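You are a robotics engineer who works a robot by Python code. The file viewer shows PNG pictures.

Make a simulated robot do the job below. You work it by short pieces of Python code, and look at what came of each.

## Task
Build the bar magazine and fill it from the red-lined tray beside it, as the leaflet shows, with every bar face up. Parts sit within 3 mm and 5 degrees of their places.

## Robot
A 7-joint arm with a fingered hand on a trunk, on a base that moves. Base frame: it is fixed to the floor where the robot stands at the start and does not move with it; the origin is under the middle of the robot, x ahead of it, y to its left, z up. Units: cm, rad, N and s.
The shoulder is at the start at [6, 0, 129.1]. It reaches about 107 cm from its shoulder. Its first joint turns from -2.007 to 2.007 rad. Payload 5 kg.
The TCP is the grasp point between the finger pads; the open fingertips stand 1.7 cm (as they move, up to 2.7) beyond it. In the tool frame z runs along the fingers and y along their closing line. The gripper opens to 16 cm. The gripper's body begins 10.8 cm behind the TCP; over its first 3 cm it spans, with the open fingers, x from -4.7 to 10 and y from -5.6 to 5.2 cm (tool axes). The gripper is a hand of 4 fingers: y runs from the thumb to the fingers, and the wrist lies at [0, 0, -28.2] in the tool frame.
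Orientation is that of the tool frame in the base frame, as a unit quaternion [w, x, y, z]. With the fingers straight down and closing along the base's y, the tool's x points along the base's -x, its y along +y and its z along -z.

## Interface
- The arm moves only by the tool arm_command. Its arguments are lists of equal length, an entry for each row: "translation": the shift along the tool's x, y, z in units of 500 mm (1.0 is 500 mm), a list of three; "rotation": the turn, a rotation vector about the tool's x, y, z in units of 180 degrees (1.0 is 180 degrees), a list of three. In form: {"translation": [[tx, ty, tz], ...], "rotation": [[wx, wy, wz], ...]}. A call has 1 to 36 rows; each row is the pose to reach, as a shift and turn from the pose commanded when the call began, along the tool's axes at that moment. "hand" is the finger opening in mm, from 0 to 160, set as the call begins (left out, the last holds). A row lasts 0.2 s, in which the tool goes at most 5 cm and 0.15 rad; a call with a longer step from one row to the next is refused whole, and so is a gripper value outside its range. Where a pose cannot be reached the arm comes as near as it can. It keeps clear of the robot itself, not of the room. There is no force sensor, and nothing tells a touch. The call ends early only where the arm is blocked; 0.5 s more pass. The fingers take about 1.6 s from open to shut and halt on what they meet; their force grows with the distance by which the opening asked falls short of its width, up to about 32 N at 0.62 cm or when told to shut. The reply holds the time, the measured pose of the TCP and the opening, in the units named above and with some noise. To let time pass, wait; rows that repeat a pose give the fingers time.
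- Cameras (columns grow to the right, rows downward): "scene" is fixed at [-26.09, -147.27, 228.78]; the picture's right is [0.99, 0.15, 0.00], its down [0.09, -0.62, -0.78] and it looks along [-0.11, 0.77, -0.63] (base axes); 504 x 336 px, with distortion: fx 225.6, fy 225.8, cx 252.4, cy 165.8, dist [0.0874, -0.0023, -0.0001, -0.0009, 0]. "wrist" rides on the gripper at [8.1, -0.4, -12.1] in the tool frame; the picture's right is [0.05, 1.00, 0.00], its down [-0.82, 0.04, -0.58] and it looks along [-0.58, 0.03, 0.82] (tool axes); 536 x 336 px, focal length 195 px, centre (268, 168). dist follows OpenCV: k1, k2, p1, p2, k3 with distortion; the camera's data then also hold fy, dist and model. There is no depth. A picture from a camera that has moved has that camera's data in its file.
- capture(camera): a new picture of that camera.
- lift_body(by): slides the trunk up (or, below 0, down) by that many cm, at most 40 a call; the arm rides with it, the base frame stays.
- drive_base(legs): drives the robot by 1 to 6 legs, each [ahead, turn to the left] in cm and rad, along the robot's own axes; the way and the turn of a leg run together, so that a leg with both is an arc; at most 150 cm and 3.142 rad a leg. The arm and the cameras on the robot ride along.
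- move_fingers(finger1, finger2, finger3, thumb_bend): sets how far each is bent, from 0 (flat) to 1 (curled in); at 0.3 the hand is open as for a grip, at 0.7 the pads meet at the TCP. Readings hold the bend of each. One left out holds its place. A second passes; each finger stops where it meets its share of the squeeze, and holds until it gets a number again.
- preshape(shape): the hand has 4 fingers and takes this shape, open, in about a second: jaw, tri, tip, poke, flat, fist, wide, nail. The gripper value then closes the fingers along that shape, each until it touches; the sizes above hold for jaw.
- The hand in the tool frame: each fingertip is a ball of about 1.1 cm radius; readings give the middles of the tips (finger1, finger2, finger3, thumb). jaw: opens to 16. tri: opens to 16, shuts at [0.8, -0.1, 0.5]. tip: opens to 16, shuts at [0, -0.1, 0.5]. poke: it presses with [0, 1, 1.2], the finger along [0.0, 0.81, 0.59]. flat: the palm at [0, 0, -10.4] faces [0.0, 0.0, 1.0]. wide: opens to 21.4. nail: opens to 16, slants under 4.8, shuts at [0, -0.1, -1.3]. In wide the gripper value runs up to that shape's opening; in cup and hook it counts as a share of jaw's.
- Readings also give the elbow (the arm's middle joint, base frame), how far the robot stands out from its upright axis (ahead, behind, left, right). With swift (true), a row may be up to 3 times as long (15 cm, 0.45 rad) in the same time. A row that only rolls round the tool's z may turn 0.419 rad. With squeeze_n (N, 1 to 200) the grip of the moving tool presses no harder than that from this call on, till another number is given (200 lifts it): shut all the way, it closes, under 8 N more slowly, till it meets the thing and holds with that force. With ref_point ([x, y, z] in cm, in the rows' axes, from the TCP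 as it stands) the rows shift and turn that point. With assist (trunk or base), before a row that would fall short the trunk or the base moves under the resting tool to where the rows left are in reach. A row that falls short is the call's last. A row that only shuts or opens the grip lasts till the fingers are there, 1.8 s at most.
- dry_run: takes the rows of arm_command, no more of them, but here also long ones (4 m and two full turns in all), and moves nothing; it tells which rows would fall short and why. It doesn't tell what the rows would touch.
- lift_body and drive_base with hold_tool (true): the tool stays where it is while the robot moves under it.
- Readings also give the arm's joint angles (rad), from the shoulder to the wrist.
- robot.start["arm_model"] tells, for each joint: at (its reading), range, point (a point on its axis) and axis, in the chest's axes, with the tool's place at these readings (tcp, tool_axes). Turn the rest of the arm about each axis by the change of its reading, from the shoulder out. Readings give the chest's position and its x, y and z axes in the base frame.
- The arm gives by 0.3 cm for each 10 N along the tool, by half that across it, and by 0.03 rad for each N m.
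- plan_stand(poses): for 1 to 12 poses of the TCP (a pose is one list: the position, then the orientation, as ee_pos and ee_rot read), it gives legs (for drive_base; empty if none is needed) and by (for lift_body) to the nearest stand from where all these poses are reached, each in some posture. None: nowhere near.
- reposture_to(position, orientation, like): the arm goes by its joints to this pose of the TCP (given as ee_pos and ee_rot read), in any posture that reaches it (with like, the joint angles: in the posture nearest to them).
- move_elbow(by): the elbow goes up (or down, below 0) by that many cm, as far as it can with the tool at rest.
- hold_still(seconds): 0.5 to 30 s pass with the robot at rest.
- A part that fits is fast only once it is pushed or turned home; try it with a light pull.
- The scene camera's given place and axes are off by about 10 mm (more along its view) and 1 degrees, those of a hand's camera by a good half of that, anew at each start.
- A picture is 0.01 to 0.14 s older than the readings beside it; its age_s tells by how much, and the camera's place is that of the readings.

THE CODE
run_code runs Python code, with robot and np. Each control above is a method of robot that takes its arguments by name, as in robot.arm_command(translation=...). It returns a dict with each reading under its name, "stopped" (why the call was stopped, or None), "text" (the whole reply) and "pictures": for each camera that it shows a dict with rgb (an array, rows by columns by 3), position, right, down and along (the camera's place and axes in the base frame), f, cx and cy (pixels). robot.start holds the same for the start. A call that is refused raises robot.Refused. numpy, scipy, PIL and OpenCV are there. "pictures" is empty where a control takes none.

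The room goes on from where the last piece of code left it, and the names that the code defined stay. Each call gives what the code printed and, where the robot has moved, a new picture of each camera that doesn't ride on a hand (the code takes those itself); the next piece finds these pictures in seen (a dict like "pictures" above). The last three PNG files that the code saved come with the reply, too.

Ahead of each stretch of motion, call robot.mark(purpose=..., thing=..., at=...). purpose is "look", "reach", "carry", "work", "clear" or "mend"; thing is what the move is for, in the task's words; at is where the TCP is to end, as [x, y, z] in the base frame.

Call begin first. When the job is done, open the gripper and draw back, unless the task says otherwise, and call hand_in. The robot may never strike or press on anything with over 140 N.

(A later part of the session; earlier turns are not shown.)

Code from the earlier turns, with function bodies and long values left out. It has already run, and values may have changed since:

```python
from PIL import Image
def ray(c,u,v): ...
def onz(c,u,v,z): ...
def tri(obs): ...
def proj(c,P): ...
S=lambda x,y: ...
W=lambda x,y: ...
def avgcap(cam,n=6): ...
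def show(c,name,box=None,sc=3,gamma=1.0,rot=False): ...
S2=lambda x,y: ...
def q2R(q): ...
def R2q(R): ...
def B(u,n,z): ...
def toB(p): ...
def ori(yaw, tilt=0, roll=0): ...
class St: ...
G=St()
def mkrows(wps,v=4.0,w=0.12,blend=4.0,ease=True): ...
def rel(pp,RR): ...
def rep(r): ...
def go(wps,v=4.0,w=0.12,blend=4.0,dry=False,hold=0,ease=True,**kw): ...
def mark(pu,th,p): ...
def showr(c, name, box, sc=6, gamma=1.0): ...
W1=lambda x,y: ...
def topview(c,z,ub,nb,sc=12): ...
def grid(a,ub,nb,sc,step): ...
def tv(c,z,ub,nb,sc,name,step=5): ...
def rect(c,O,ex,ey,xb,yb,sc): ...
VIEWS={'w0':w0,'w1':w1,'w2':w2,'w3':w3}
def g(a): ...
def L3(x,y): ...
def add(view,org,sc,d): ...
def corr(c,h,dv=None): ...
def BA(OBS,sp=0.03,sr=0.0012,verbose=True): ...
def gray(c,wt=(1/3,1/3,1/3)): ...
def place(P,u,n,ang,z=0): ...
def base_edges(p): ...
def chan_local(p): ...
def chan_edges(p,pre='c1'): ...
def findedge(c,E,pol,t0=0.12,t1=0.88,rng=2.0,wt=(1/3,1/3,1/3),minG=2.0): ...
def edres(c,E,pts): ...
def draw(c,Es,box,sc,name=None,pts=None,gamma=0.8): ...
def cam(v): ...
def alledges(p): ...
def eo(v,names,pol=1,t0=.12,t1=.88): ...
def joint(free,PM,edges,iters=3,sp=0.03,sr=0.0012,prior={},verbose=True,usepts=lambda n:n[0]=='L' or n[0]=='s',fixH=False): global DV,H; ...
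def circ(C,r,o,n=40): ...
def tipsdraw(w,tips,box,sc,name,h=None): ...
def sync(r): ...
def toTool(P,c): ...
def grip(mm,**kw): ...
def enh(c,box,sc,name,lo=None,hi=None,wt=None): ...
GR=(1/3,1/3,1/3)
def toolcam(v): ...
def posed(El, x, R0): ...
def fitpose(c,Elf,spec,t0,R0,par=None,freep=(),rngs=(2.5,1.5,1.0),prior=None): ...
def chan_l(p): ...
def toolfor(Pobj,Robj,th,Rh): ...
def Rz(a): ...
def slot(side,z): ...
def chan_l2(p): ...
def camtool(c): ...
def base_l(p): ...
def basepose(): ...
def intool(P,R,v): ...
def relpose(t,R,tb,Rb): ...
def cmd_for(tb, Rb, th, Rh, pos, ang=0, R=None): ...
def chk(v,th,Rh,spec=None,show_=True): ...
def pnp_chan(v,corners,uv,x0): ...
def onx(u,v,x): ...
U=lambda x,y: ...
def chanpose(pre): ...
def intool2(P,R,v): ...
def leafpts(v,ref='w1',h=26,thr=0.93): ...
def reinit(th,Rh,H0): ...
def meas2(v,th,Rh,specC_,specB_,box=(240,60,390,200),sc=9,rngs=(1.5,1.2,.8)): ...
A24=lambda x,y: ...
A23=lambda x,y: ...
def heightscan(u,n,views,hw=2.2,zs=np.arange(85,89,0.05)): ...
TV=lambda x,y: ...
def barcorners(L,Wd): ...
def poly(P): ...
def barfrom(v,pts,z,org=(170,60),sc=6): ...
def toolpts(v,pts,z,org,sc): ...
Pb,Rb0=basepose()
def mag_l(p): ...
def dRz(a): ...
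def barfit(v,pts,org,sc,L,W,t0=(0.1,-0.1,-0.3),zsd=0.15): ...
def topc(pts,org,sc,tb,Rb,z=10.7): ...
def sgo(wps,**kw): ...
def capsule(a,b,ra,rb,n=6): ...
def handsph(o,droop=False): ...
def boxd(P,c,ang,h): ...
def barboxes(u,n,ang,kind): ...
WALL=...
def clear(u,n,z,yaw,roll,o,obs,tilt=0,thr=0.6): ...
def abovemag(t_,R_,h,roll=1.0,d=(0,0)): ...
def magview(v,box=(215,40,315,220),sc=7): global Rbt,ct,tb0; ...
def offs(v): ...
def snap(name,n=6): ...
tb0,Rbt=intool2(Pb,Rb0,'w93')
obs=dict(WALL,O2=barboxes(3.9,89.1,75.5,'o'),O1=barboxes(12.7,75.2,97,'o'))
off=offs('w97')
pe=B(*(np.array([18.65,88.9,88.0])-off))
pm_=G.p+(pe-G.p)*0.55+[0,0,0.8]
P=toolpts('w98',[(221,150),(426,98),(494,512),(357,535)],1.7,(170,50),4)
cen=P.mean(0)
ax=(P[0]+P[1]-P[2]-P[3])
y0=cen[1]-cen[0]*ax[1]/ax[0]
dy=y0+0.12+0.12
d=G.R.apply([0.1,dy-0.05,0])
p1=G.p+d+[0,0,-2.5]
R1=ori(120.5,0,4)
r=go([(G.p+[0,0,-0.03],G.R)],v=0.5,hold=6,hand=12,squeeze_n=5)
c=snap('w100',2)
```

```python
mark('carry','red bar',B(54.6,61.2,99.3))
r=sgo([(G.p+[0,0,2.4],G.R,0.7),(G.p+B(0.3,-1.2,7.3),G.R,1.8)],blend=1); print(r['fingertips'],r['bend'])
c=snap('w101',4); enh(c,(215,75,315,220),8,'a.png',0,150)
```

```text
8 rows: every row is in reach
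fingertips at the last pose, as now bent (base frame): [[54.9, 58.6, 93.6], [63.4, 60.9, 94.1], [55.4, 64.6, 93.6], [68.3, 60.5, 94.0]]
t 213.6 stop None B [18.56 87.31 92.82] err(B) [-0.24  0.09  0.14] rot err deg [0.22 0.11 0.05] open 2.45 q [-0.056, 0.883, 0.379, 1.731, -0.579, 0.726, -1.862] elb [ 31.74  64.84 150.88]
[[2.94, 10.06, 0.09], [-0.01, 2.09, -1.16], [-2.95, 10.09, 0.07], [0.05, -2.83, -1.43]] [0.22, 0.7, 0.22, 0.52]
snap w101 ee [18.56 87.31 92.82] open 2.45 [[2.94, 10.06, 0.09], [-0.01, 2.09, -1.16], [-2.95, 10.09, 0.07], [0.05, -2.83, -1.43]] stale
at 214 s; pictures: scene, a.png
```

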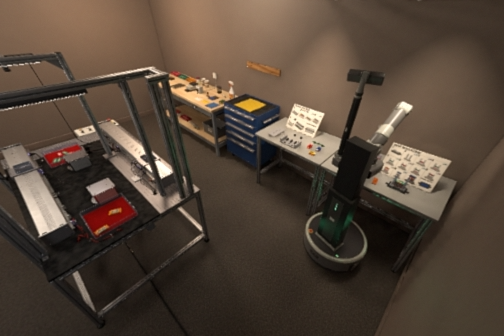

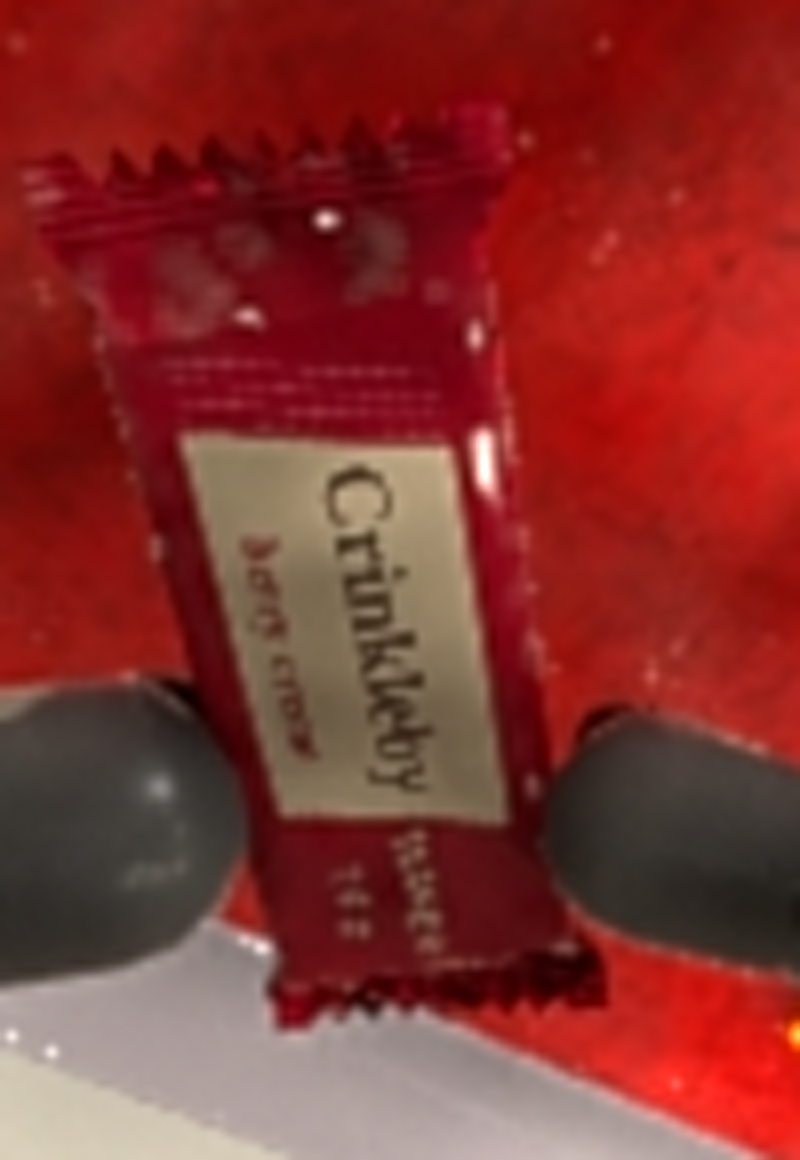

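```python
tg,Rg,Pg=barfit('w101',[(20,160),(507,100),(608,1006),(275,1032)],(215,75),8,8.75,3.33,(1.3,-0.4,-0.5),0.12)
p1,R1=abovemag(tg,Rg,12.1,roll=3); p1=p1+B(0.25,-0.1,-0.1); print(toB(p1), np.degrees(np.arctan2(*toB(R1.apply(Rg.apply([-1,0,0])))[[1,0]])))
wps=[(B(20,77,100),ori(82,0,4),3),(B(32,67,103.5),ori(35,0,3),4),(p1+B(-4.5,0.8,3),ori(-5,0,3),3.5),(p1,R1,2)]
r=sgo(wps,blend=4,w=0.13); print(r['fingertips'],r['bend'])
c=snap('w102'); magview('w102',(205,40,315,220),6); print('bar in mag',Rbt.inv().apply(tg-tb0))
```

```text
bar t [ 1.35 -0.48 -0.8 ] rot [ -2.35   1.48 -11.24] res [ 0.66  0.47 -0.4  -0.51 -0.6   0.03  0.25 -0.2 ]
[54.97 61.26 98.88] -0.930162464698773
21 rows: every row is in reach
fingertips at the last pose, as now bent (base frame): [[85.5, 27.7, 99.3], [81.6, 20.1, 100.2], [89.6, 23.3, 99.3], [78.0, 16.7, 100.1]]
t 218.2 stop None B [54.75 61.36 98.95] err(B) [-0.22  0.11  0.07] rot err deg [-0.28  0.24 -0.08] open 2.45 q [0.44, 0.443, -0.134, 2.334, 0.154, 0.394, -0.885] elb [ 40.82  48.58 162.15]
[[2.94, 10.06, 0.09], [-0.01, 2.09, -1.16], [-2.95, 10.09, 0.07], [0.05, -2.83, -1.43]] [0.22, 0.7, 0.22, 0.52]
snap w102 ee [54.75 61.36 98.95] open 2.45 [[2.94, 10.06, 0.09], [-0.01, 2.09, -1.16], [-2.95, 10.09, 0.07], [0.05, -2.83, -1.43]] stale
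bar in mag [ 0.15  0.04 12.08]
at 218 s; pictures: scene, a.png
```

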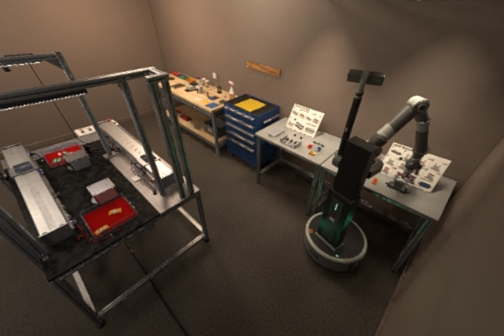

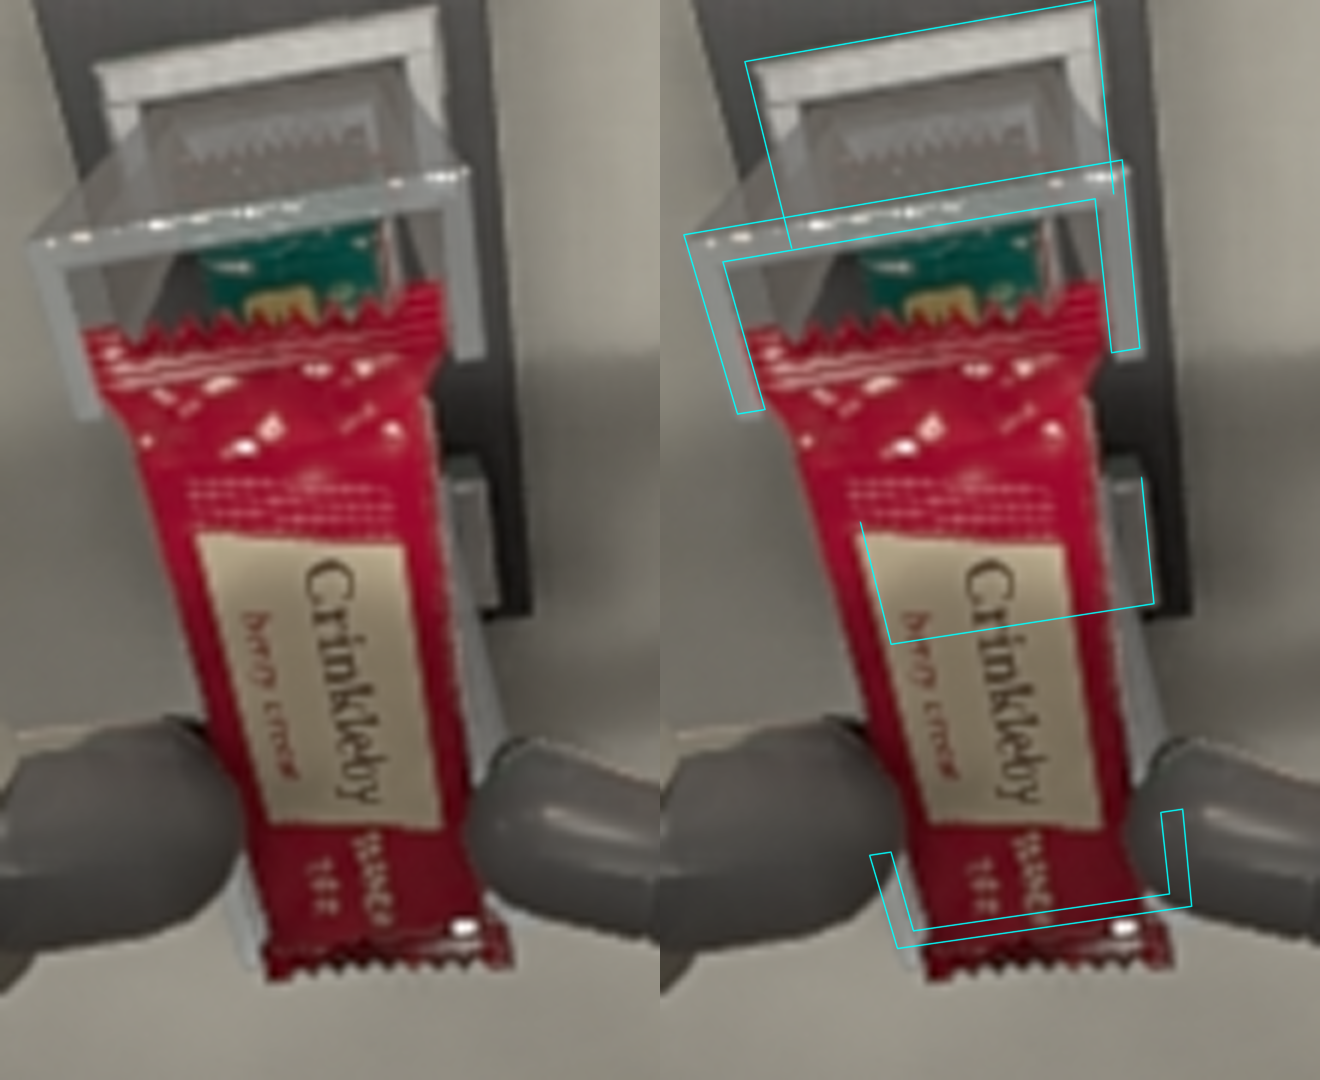

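```python
tg,Rg,Pg=barfit('w102',[(77,330),(442,280),(515,966),(267,983)],(205,40),6,8.75,3.33,(1.3,-0.4,-0.65),0.12)
print(Rbt.inv().apply(Pg-tb0).round(2))
print(topc([(62,268),(441,208),(103,414),(456,361),(242,970)],(205,40),6,tb0,Rbt).round(2))
print('finger tip in mag',Rbt.inv().apply(np.array(G.last['fingertips'])-tb0).round(2))
```

```text
bar t [ 1.38 -0.47 -0.84] rot [ -2.36   1.5  -11.17] res [ 0.4   0.05 -0.31 -0.08 -0.27 -0.12  0.16  0.03]
[[-4.26 -1.6  12.04]
 [-4.25  1.72 12.34]
 [ 4.5   1.71 12.21]
 [ 4.49 -1.6  11.9 ]]
[[-4.55 -1.9  10.7 ]
 [-4.52  1.92 10.7 ]
 [-3.07 -1.9  10.7 ]
 [-3.02  1.91 10.7 ]
 [ 5.35 -2.2  10.7 ]]
finger tip in mag [[ 0.67 10.72 11.71]
 [ 1.99  2.28 12.57]
 [ 6.45  9.6  11.72]
 [ 0.97 -2.54 12.6 ]]
at 218 s; pictures: none, as the robot has not moved
```

```python
p0=G.p+B(-0.08,-0.1,-0.6); p1=G.p+B(-0.1,-0.12,-2.2); p2=G.p+B(-0.16,-0.08,-6.25)
mark('carry','red bar',p2)
r=go([(p0,G.R,0.5),(p1,G.R,0.7)],blend=0.3,ease=False); print(r['fingertips'])
c=snap('w103',2); magview('w103',(195,40,325,240),5); print('bar in mag',Rbt.inv().apply(tg-tb0))
```

```text
t 219.3 stop None B [54.72 61.3  96.65] err(B) [-0.15  0.17 -0.03] rot err deg [-0.39  0.21  0.07] open 2.45 q [0.463, 0.497, -0.105, 2.335, 0.188, 0.326, -0.885] elb [ 42.16  49.94 161.34]
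[[2.94, 10.06, 0.09], [-0.01, 2.09, -1.16], [-2.95, 10.09, 0.07], [0.05, -2.83, -1.43]]
snap w103 ee [54.72 61.3  96.65] open 2.45 [[2.94, 10.06, 0.09], [-0.01, 2.09, -1.16], [-2.95, 10.09, 0.07], [0.05, -2.83, -1.43]] stale
bar in mag [-0.13  0.09 10.05]
at 219 s; pictures: scene, a.png
```

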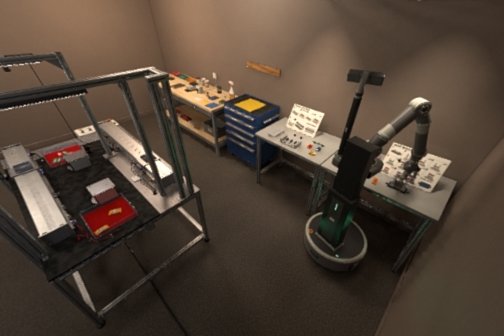

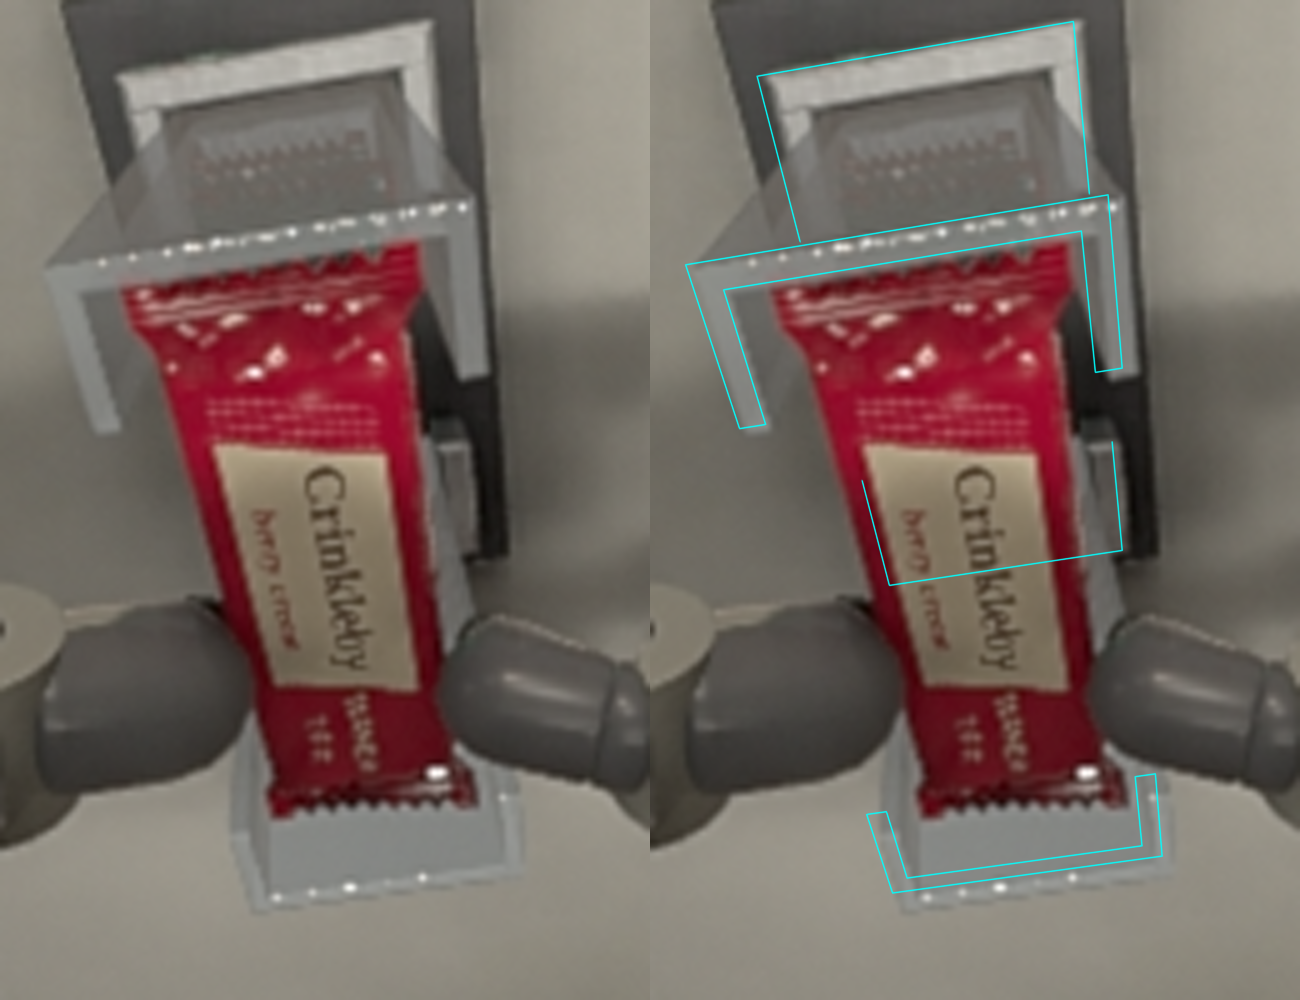

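```python
r=go([(G.p+B(0.06,0.0,-4.15),G.R,1.2)]); print(r['fingertips'])
c=snap('w104',2); ct=toolcam('w104'); tb0,Rbt=intool2(Pb,Rb0,'w104'); print('bar in mag',Rbt.inv().apply(tg-tb0)); a1=enh(c,(170,50,350,250),4,'a.png')
```

```text
t 220.5 stop None B [54.95 61.36 92.63] err(B) [0.02 0.23 0.1 ] rot err deg [-0.39  0.21  0.07] open 2.45 q [0.518, 0.616, -0.049, 2.311, 0.237, 0.213, -0.885] elb [ 45.15  51.8  158.3 ]
[[2.94, 10.06, 0.09], [-0.01, 2.09, -1.16], [-2.95, 10.09, 0.07], [0.05, -2.83, -1.43]]
snap w104 ee [54.95 61.36 92.63] open 2.45 [[2.94, 10.06, 0.09], [-0.01, 2.09, -1.16], [-2.95, 10.09, 0.07], [0.05, -2.83, -1.43]] stale
bar in mag [0.02 0.03 5.85]
at 221 s; pictures: scene, a.png
```

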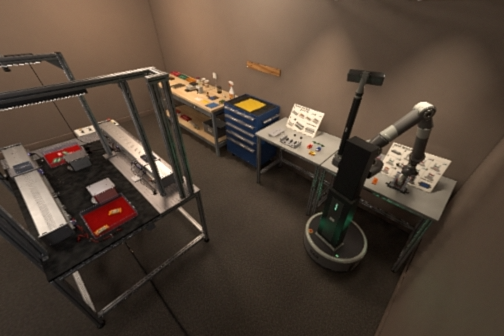

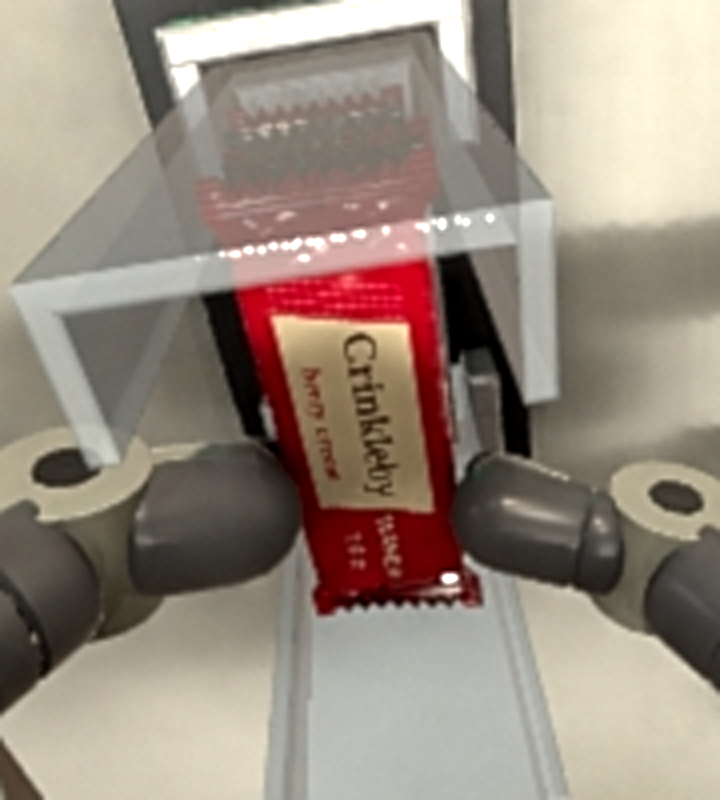

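```python
mark('clear','red bar',G.p+[0,0,9])
r=go([(G.p+B(-0.05,0,-0.12),G.R)],v=0.5,hold=3,hand=38,squeeze_n=15); print(r['fingertips'])
c=snap('w105',4); a2=enh(c,(170,50,350,250),4,None); Image.fromarray(np.hstack([a1,a2])).save('a.png')
ims=[enh(VIEWS['w55'],(185,100,275,160),10,None,0,230),enh(VIEWS['w86'],(25,155,135,215),8,None,0,230)]
Image.fromarray(ims[0]).save('b.png'); Image.fromarray(ims[1]).save('c.png')
```

```text
t 221.8 stop None B [54.78 61.16 92.45] err(B) [-0.1   0.03  0.04] rot err deg [-0.28  0.24  0.07] open 3.75 q [0.52, 0.62, -0.045, 2.311, 0.241, 0.208, -0.885] elb [ 45.69  51.9  158.05]
[[3.01, 12.21, -1.32], [-0.03, 3.07, -1.1], [-3.01, 12.1, -1.19], [0.08, -3.1, -1.39]]
snap w105 ee [54.78 61.16 92.45] open 3.75 [[3.01, 12.21, -1.32], [-0.03, 3.07, -1.1], [-3.01, 12.1, -1.19], [0.08, -3.1, -1.39]] stale
at 222 s; pictures: scene, a.png, b.png, c.png
```

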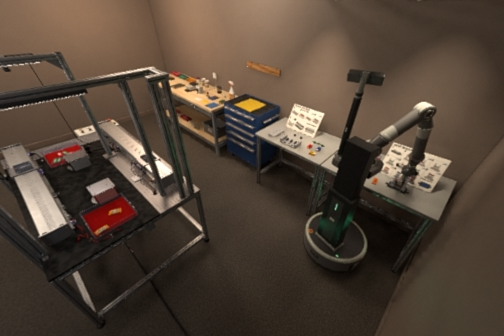

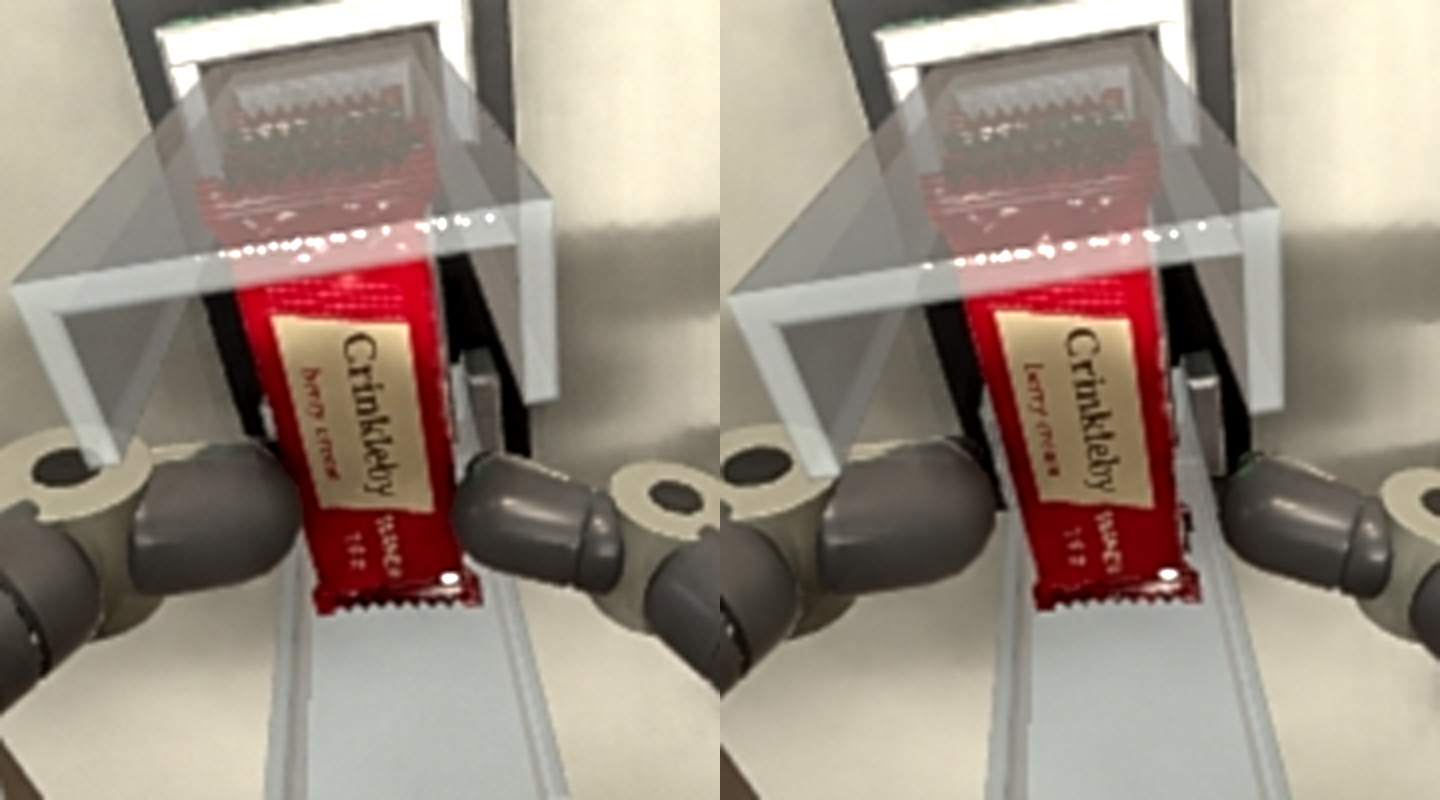

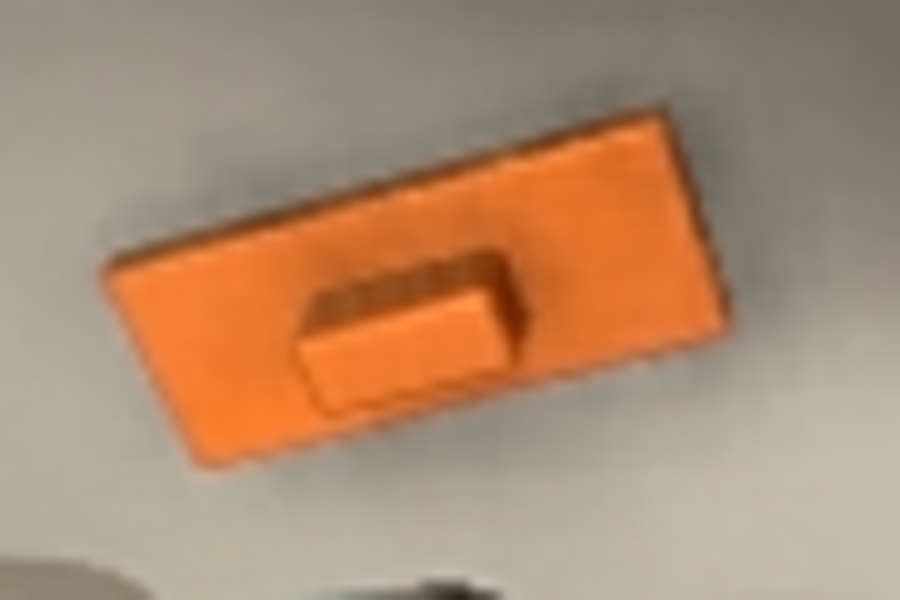

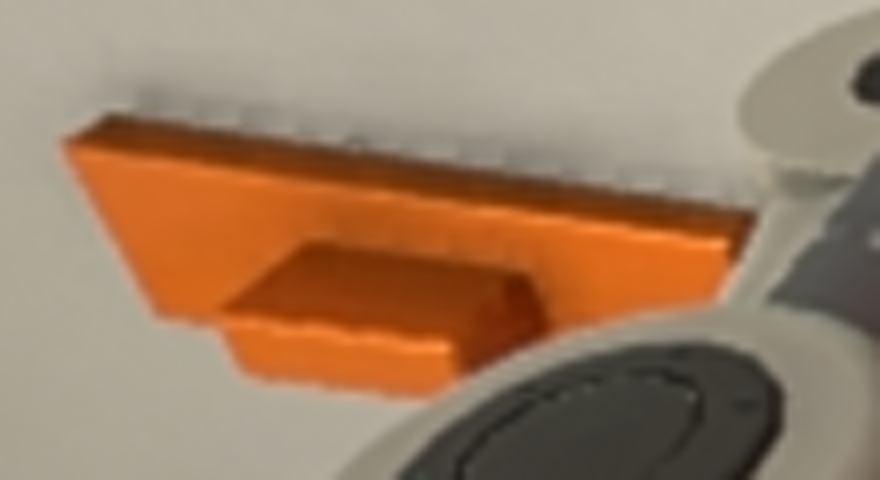

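```python
P=barfrom('w55',[(100,276),(662,114),(735,332),(203,472)],86.1,(185,100),10); print(P.round(2),P.mean(0),np.linalg.norm(P[0]-P[1]),np.linalg.norm(P[3]-P[2]),np.linalg.norm(P[1]-P[2]),np.linalg.norm(P[0]-P[3]), np.degrees(np.arctan2(*(P[1]+P[2]-P[0]-P[3])[[1,0]])))
for z in(87.5,87.7,87.9):
    K=barfrom('w55',[(292,342),(487,287),(518,367),(328,420)],z,(185,100),10); print(z,K.mean(0),np.linalg.norm(K[0]-K[1]),np.linalg.norm(K[1]-K[2]))
print(barfrom('w86',[(108,115),(757,212)],85.3,(25,155),8),barfrom('w86',[(62,143),(728,240)],86.1,(25,155),8),barfrom('w86',[(222,315),(452,345)],87.7,(25,155),8))
def q4(R): q=R.as_quat(); return [q[3],q[0],q[1],q[2]]
poses=[list(B(37,57,z))+q4(ori(97,0,3)) for z in(86,93)]+[list(B(44,60,101))+q4(ori(50,0,3)),list(B(53.3,61.1,94))+q4(ori(0,0,0)),list(B(9.7,58.6,87))+q4(ori(-12,0,0)),list(B(12,60,96))+q4(ori(-12,0,0))]
print(robot.plan_stand(poses=[[float(x) for x in p] for p in poses])['text'])
pc=toB(G.p)
wps=[(B(pc[0]-0.05,pc[1],103),G.R,3),(B(42,59,101),ori(60,0,2),4),(B(37,57,93),ori(97,0,3),3),(B(37,57,86),ori(97,0,3),3)]
go(wps,blend=3,w=0.14,dry=True)
print(G.last['chest position'],toB(np.array(G.last['chest position'])),G.last['trunk travel left (down, up)'])
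```

```text
[[35.49 52.24 86.1 ]
 [34.14 61.11 86.1 ]
 [37.72 61.65 86.1 ]
 [38.99 52.74 86.1 ]] [36.59 56.93 86.1 ] 8.971645220364806 8.998730189245046 3.6145200289561177 3.5390659253198176 98.3971661201649
87.5 [36.76 56.85 87.5 ] 3.0713166633356237 1.3335821914961845
87.7 [36.67 56.91 87.7 ] 3.0482824580488197 1.323580615842182
87.9 [36.58 56.96 87.9 ] 3.025248252762009 1.313579040188179
[[35.58 52.13 85.3 ]
 [34.32 61.1  85.3 ]] [[35.47 52.22 86.1 ]
 [34.21 61.13 86.1 ]] [[36.44 55.22 87.7 ]
 [36.   58.21 87.7 ]]
legs: [[-7.5, 0.0]]
by: 0.0
21 rows: would fall short: row 14, 15, 16, 17, 18, 19, 20 (row 14: joint 4 at its end (1 is at the shoulder); short by 1.0 cm and 0.07 rad; another posture of the arm reaches the last pose; with assist the robot looks for a place from which the rows are in reach)
fingertips at the last pose, as now bent (base frame): [[50.8, 28.6, 88.0], [60.3, 26.9, 87.3], [53.7, 33.9, 87.9], [65.8, 24.0, 87.3]]
[37.8, 6.31, 129.0] [ 27.3  26.9 129. ] [-89.9, 9.1]
at 222 s; pictures: scene
```

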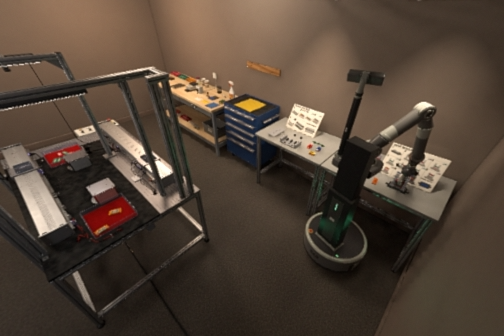

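```python
dz=-9
def W(l): return [(B(u,n,z+dz),ori(*o),4) for u,n,z,o in l]
go(W([(52,61.3,103,(-5,0,3)),(42,59,100,(60,0,2)),(36.6,57,93,(98,0,3)),(36.6,57,86,(98,0,3))]),blend=3,w=0.14,dry=True)
go(W([(52,61.3,103,(-5,0,3)),(42,59,100,(60,0,2)),(36.6,57,93,(98,0,3)),(36.6,57,86,(98,0,3)),(37,57.3,93,(98,0,3)),(44,60,103,(50,0,2)),(53.3,61.1,102,(0,0,0))]),blend=3,w=0.4,dry=True) if False else None
pp,RR=mkrows(W([(52,61.3,103,(-5,0,3)),(42,59,100,(60,0,2)),(36.6,57,93,(98,0,3)),(36.6,57,86,(98,0,3)),(37,57.3,93,(98,0,3)),(44,60,103,(50,0,2)),(53.3,61.1,102,(0,0,0))]),6,0.25,3,False)
tr,ro=rel(pp,RR); print(len(tr),robot.dry_run(translation=tr,rotation=ro)['text'])
pp,RR=mkrows(W([(52,61.3,103,(-5,0,3)),(29,66,103,(-8,0,2)),(11,60,96,(-12,0,0)),(9.7,58.6,86.5,(-12,0,0)),(11,60,96,(-12,0,0)),(29,66,103,(-8,0,2)),(53.3,61.1,102,(0,0,0))]),6,0.25,3,False)
tr,ro=rel(pp,RR); print(len(tr),robot.dry_run(translation=tr,rotation=ro)['text'])
```

```text
17 rows: every row is in reach
fingertips at the last pose, as now bent (base frame): [[50.4, 28.6, 79.0], [60.0, 27.1, 78.3], [53.2, 33.9, 78.9], [65.5, 24.3, 78.3]]
18 every row is in reach
fingertips at the last pose, as now bent (base frame): [[83.2, 31.2, 94.3], [80.4, 22.0, 94.1], [88.1, 27.7, 94.2], [76.8, 16.9, 94.4]]
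27 every row is in reach
fingertips at the last pose, as now bent (base frame): [[83.2, 31.2, 94.3], [80.4, 22.0, 94.1], [88.1, 27.7, 94.2], [76.8, 16.9, 94.4]]
at 222 s; pictures: scene
```

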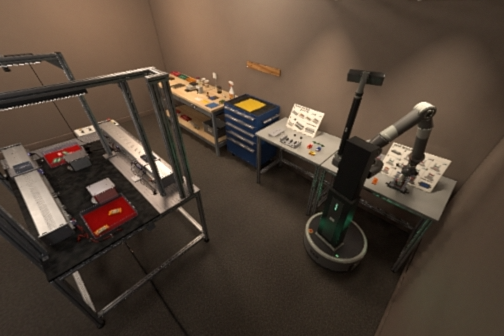

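```python
mark('clear','red bar',G.p+[0,0,8.8])
z0=G.last['chest position'][2]
r=robot.lift_body(by=8.8); print(r['text'][:200], r['chest position'],r['trunk travel left (down, up)'])
G.p=G.p+[0,0,r['chest position'][2]-z0]; rep(r)
c=snap('w106',4); magview('w106',(195,20,325,220),5)
R1=ori(98.3,0,3); p1=B(36.7,56.85,91.5)
wps=[(B(44,59.5,102),ori(40,0,3),3.5),(B(37.3,57,96),ori(92,0,3),3),(p1,R1,2.5)]
go(wps,blend=3,w=0.14,dry=True)
```

```text
t: 223.4
ee_pos: [79.99, 18.65, 101.17]
ee_rot: [0.008, 0.401, 0.916, 0.022]
opening: 3.77
shape: nail
bend: [0.01, 0.65, 0.02, 0.5]
fingertips: [[2.98, 12.45, -1.37], [-0.03, 3.07, -1.1], [-3.08, 12. [37.62, 6.37, 137.81] [-98.7, 0.3]
t 223.4 stop None B [ 54.72  61.25 101.17] err(B) [-0.16  0.12 -0.05] rot err deg [-0.28  0.24  0.07] open 3.77 q [0.527, 0.62, -0.037, 2.313, 0.216, 0.204, -0.86] elb [ 45.76  51.6  166.91]
snap w106 ee [ 54.72  61.25 101.17] open 3.77 [[2.98, 12.45, -1.37], [-0.03, 3.07, -1.1], [-3.08, 12.39, -1.52], [0.08, -3.1, -1.39]] stale
16 rows: every row is in reach
fingertips at the last pose, as now bent (base frame): [[50.4, 28.5, 93.6], [60.1, 26.9, 92.8], [53.1, 33.8, 93.7], [65.6, 24.1, 92.8]]
at 223 s; pictures: scene, a.png
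```

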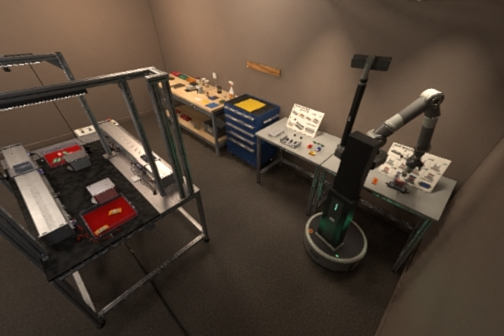

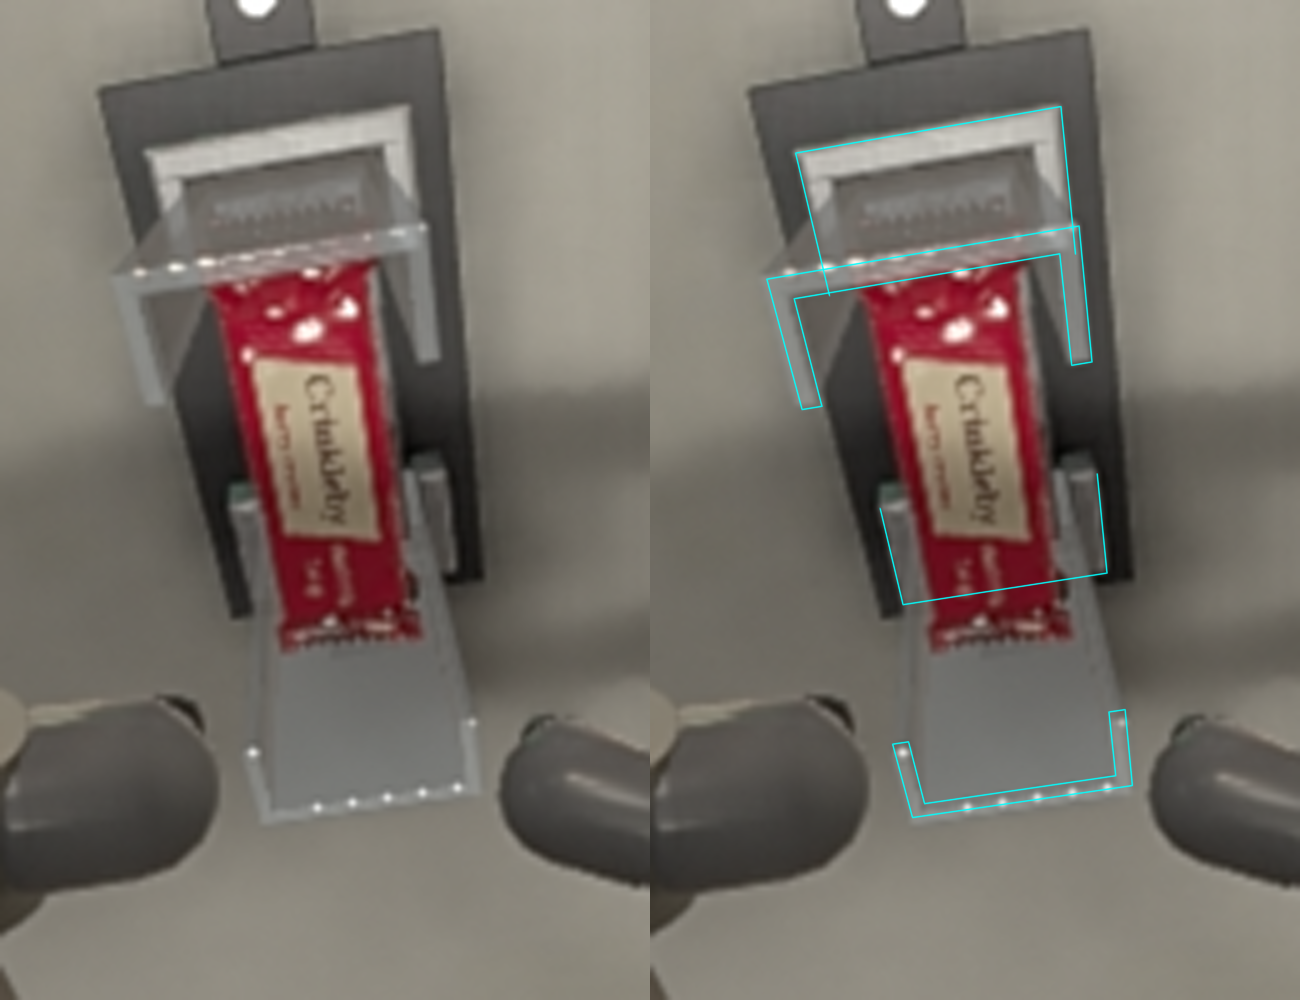

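```python
mark('reach','follower',B(36.6,56.9,86.1))
r=sgo(wps,blend=3,w=0.14,hand=27); print(r['fingertips'],r['bend'])
c=snap('w107',6); show(c,'b.png',None,2,0.8); enh(c,(215,40,315,200),8,'a.png',0,230)
```

```text
16 rows: every row is in reach
fingertips at the last pose, as now bent (base frame): [[50.4, 28.5, 93.6], [60.1, 26.9, 92.8], [53.1, 33.8, 93.7], [65.6, 24.1, 92.8]]
t 227.2 stop None B [36.53 56.86 91.47] err(B) [-0.17  0.01 -0.03] rot err deg [-0.21  0.18 -0.21] open 2.63 q [0.098, 0.904, -0.066, 2.505, -0.326, -0.297, -1.593] elb [ 38.51  64.26 158.51]
[[3.02, 12.54, -1.43], [0.04, 2.4, -1.05], [-2.92, 12.21, -1.18], [0.04, -2.62, -1.44]] [0.01, 0.69, 0.03, 0.54]
snap w107 ee [36.53 56.86 91.47] open 2.63 [[3.02, 12.54, -1.43], [0.04, 2.4, -1.05], [-2.92, 12.21, -1.18], [0.04, -2.62, -1.44]] stale
at 227 s; pictures: scene, b.png, a.png
```

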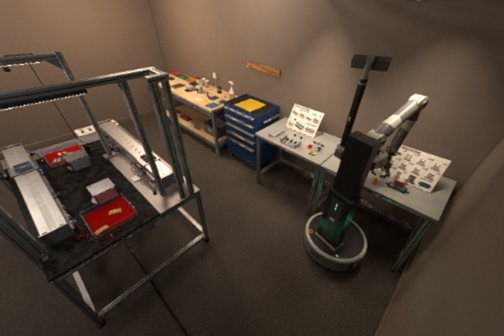

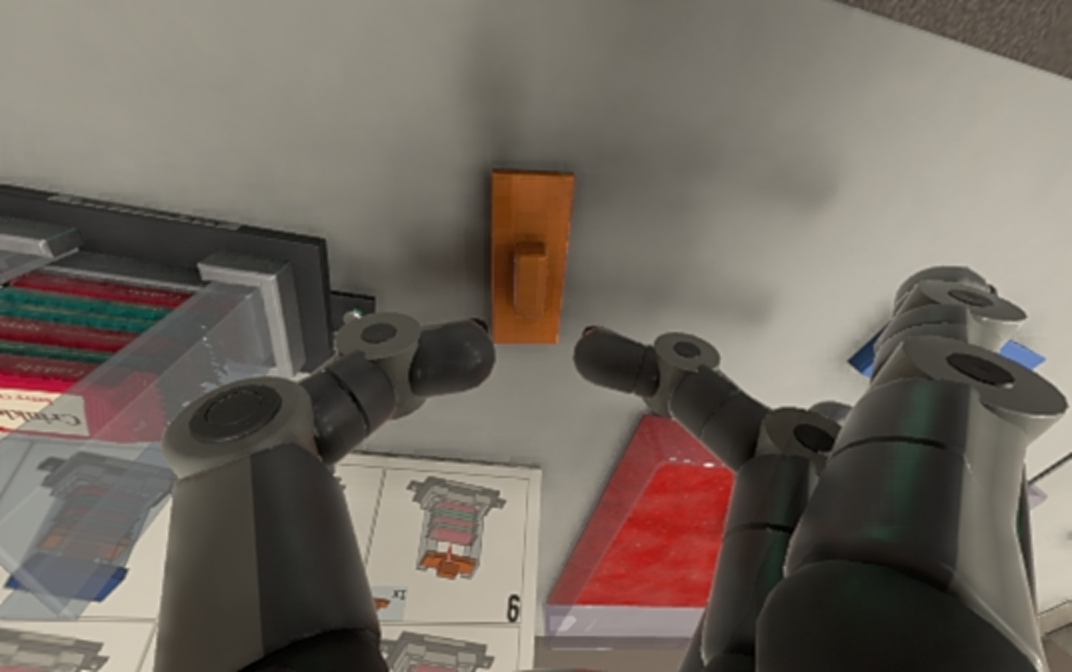

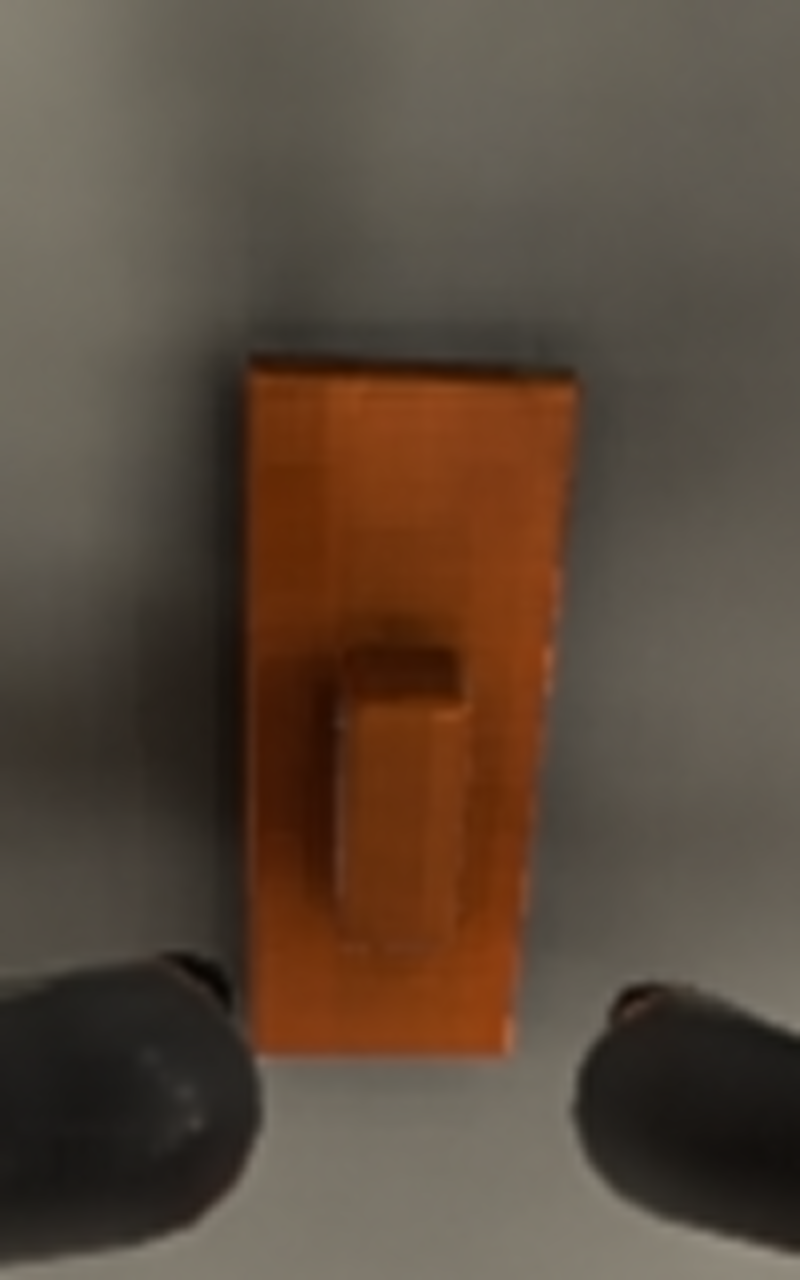

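```python
def fol_l(p):
    L,W_,T,kl,kw,kh=p['L']/2,p['W']/2,p['T'],p['kl']/2,p['kw']/2,p['kh']; E={}
    # tool-like axes: z down, origin in the middle of the plate's top; third point = inside
    for s,sn in((1,'N'),(-1,'F')):
        E['p'+sn]=[(s*L,-W_,0),(s*L,W_,0),(0,0,0)]; E['k'+sn]=[(s*kl,-kw,-kh),(s*kl,kw,-kh),(0,0,-kh)]
    for s,sn in((-1,'L'),(1,'R')):
        E['p'+sn]=[(L,s*W_,0),(-L,s*W_,0),(0,0,0)]; E['k'+sn]=[(kl,s*kw,-kh),(-kl,s*kw,-kh),(0,0,-kh)]
    E['bN']=[(L,-W_,T),(L,W_,T),(0,0,0)]; E['kb']=[(kl,-kw,0),(kl,kw,0),(L,0,0)]
    return E
PF=dict(L=9.0,W=3.55,T=0.8,kl=3.05,kw=1.32,kh=1.7)
OR=(1,0,-1)
specF=[('pL',1,OR),('pR',1,OR),('pF',1,OR),('pN',1,GR),('kN',1,GR,.2,.8),('kb',1,GR,.2,.8)]
ct=toolcam('w107')
t0,R0=intool2(B(36.6,56.93,86.1),ori(98.3),'w107'); print(t0,np.degrees(R0.as_rotvec()))
tf,Rf,E,q,PF2=fitpose(ct,fol_l,specF,t0,R0,PF,('L','W','kh','kl'),(3,1.5,1),np.array([.5,.5,.01,.001,.001,.05]))
draw(ct,E,(225,70,305,190),10,'a.png',q); print(np.degrees(Rf.as_rotvec()))
pc,Rc=camtool(VIEWS['w107']); print(toB(pc),toB(pc+Rc.apply(tf)))
```

```text
[-0.09 -0.27  5.47] [ 3.2  -0.13 -0.23]
t [-0.03 -0.26  5.47] drot [ 0.   -0.    0.43] sd [0.01 0.01 0.01] [0.06 0.06 0.22] {'L': 8.907, 'W': 3.574, 'kh': 1.533, 'kl': 2.999}
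{'pL': (25, -0.01), 'pR': (25, -0.0), 'pF': (9, 0.0), 'pN': (12, -0.0), 'kN': (3, 0.06), 'kb': (3, 0.01)}
[ 3.2  -0.12  0.21]
[36.65 56.86 91.58] [36.61 56.87 86.1 ]
at 227 s; pictures: a.png
```

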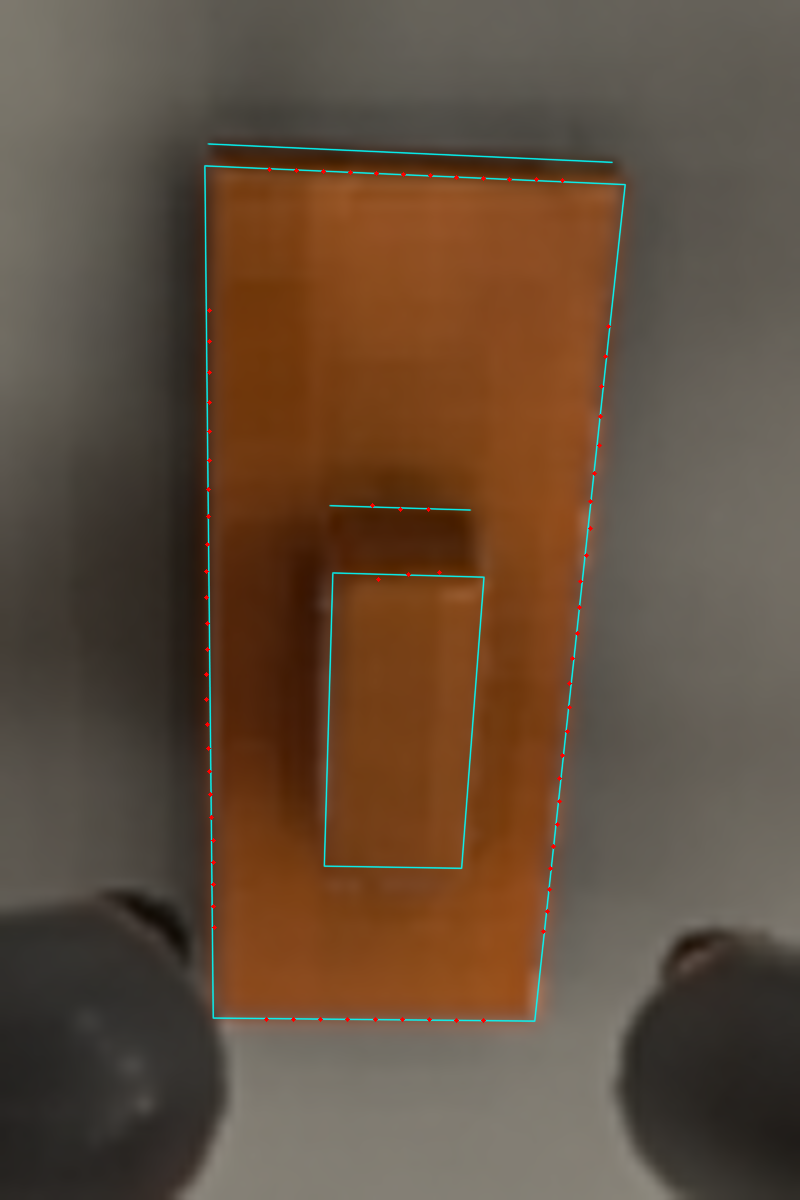

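```python
d=G.R.apply([0,0.12,0]); d[2]=0
p1=G.p+d+[0,0,-5.4]
r=sgo([(p1+[0,0,1.8],G.R,1.5),(p1,G.R,0.7)],blend=0.4); print(r['fingertips'],r['bend'])
c=snap('w108',3); enh(c,(205,80,325,240),7,'a.png',0,200)
```

```text
6 rows: every row is in reach
fingertips at the last pose, as now bent (base frame): [[50.1, 28.6, 88.3], [60.5, 26.7, 87.4], [53.1, 33.8, 88.0], [64.9, 24.4, 87.4]]
t 228.8 stop None B [36.55 56.97 86.25] err(B) [-0.03  0.13  0.15] rot err deg [-0.21  0.18 -0.21] open 2.63 q [0.066, 1.079, -0.086, 2.41, -0.274, -0.396, -1.569] elb [ 38.36  67.04 152.32]
[[3.02, 12.54, -1.43], [0.04, 2.4, -1.05], [-2.92, 12.21, -1.18], [0.04, -2.62, -1.44]] [0.01, 0.69, 0.03, 0.54]
snap w108 ee [36.55 56.97 86.25] open 2.63 [[3.02, 12.54, -1.43], [0.04, 2.4, -1.05], [-2.92, 12.21, -1.18], [0.04, -2.62, -1.44]] stale
at 229 s; pictures: scene, a.png
```

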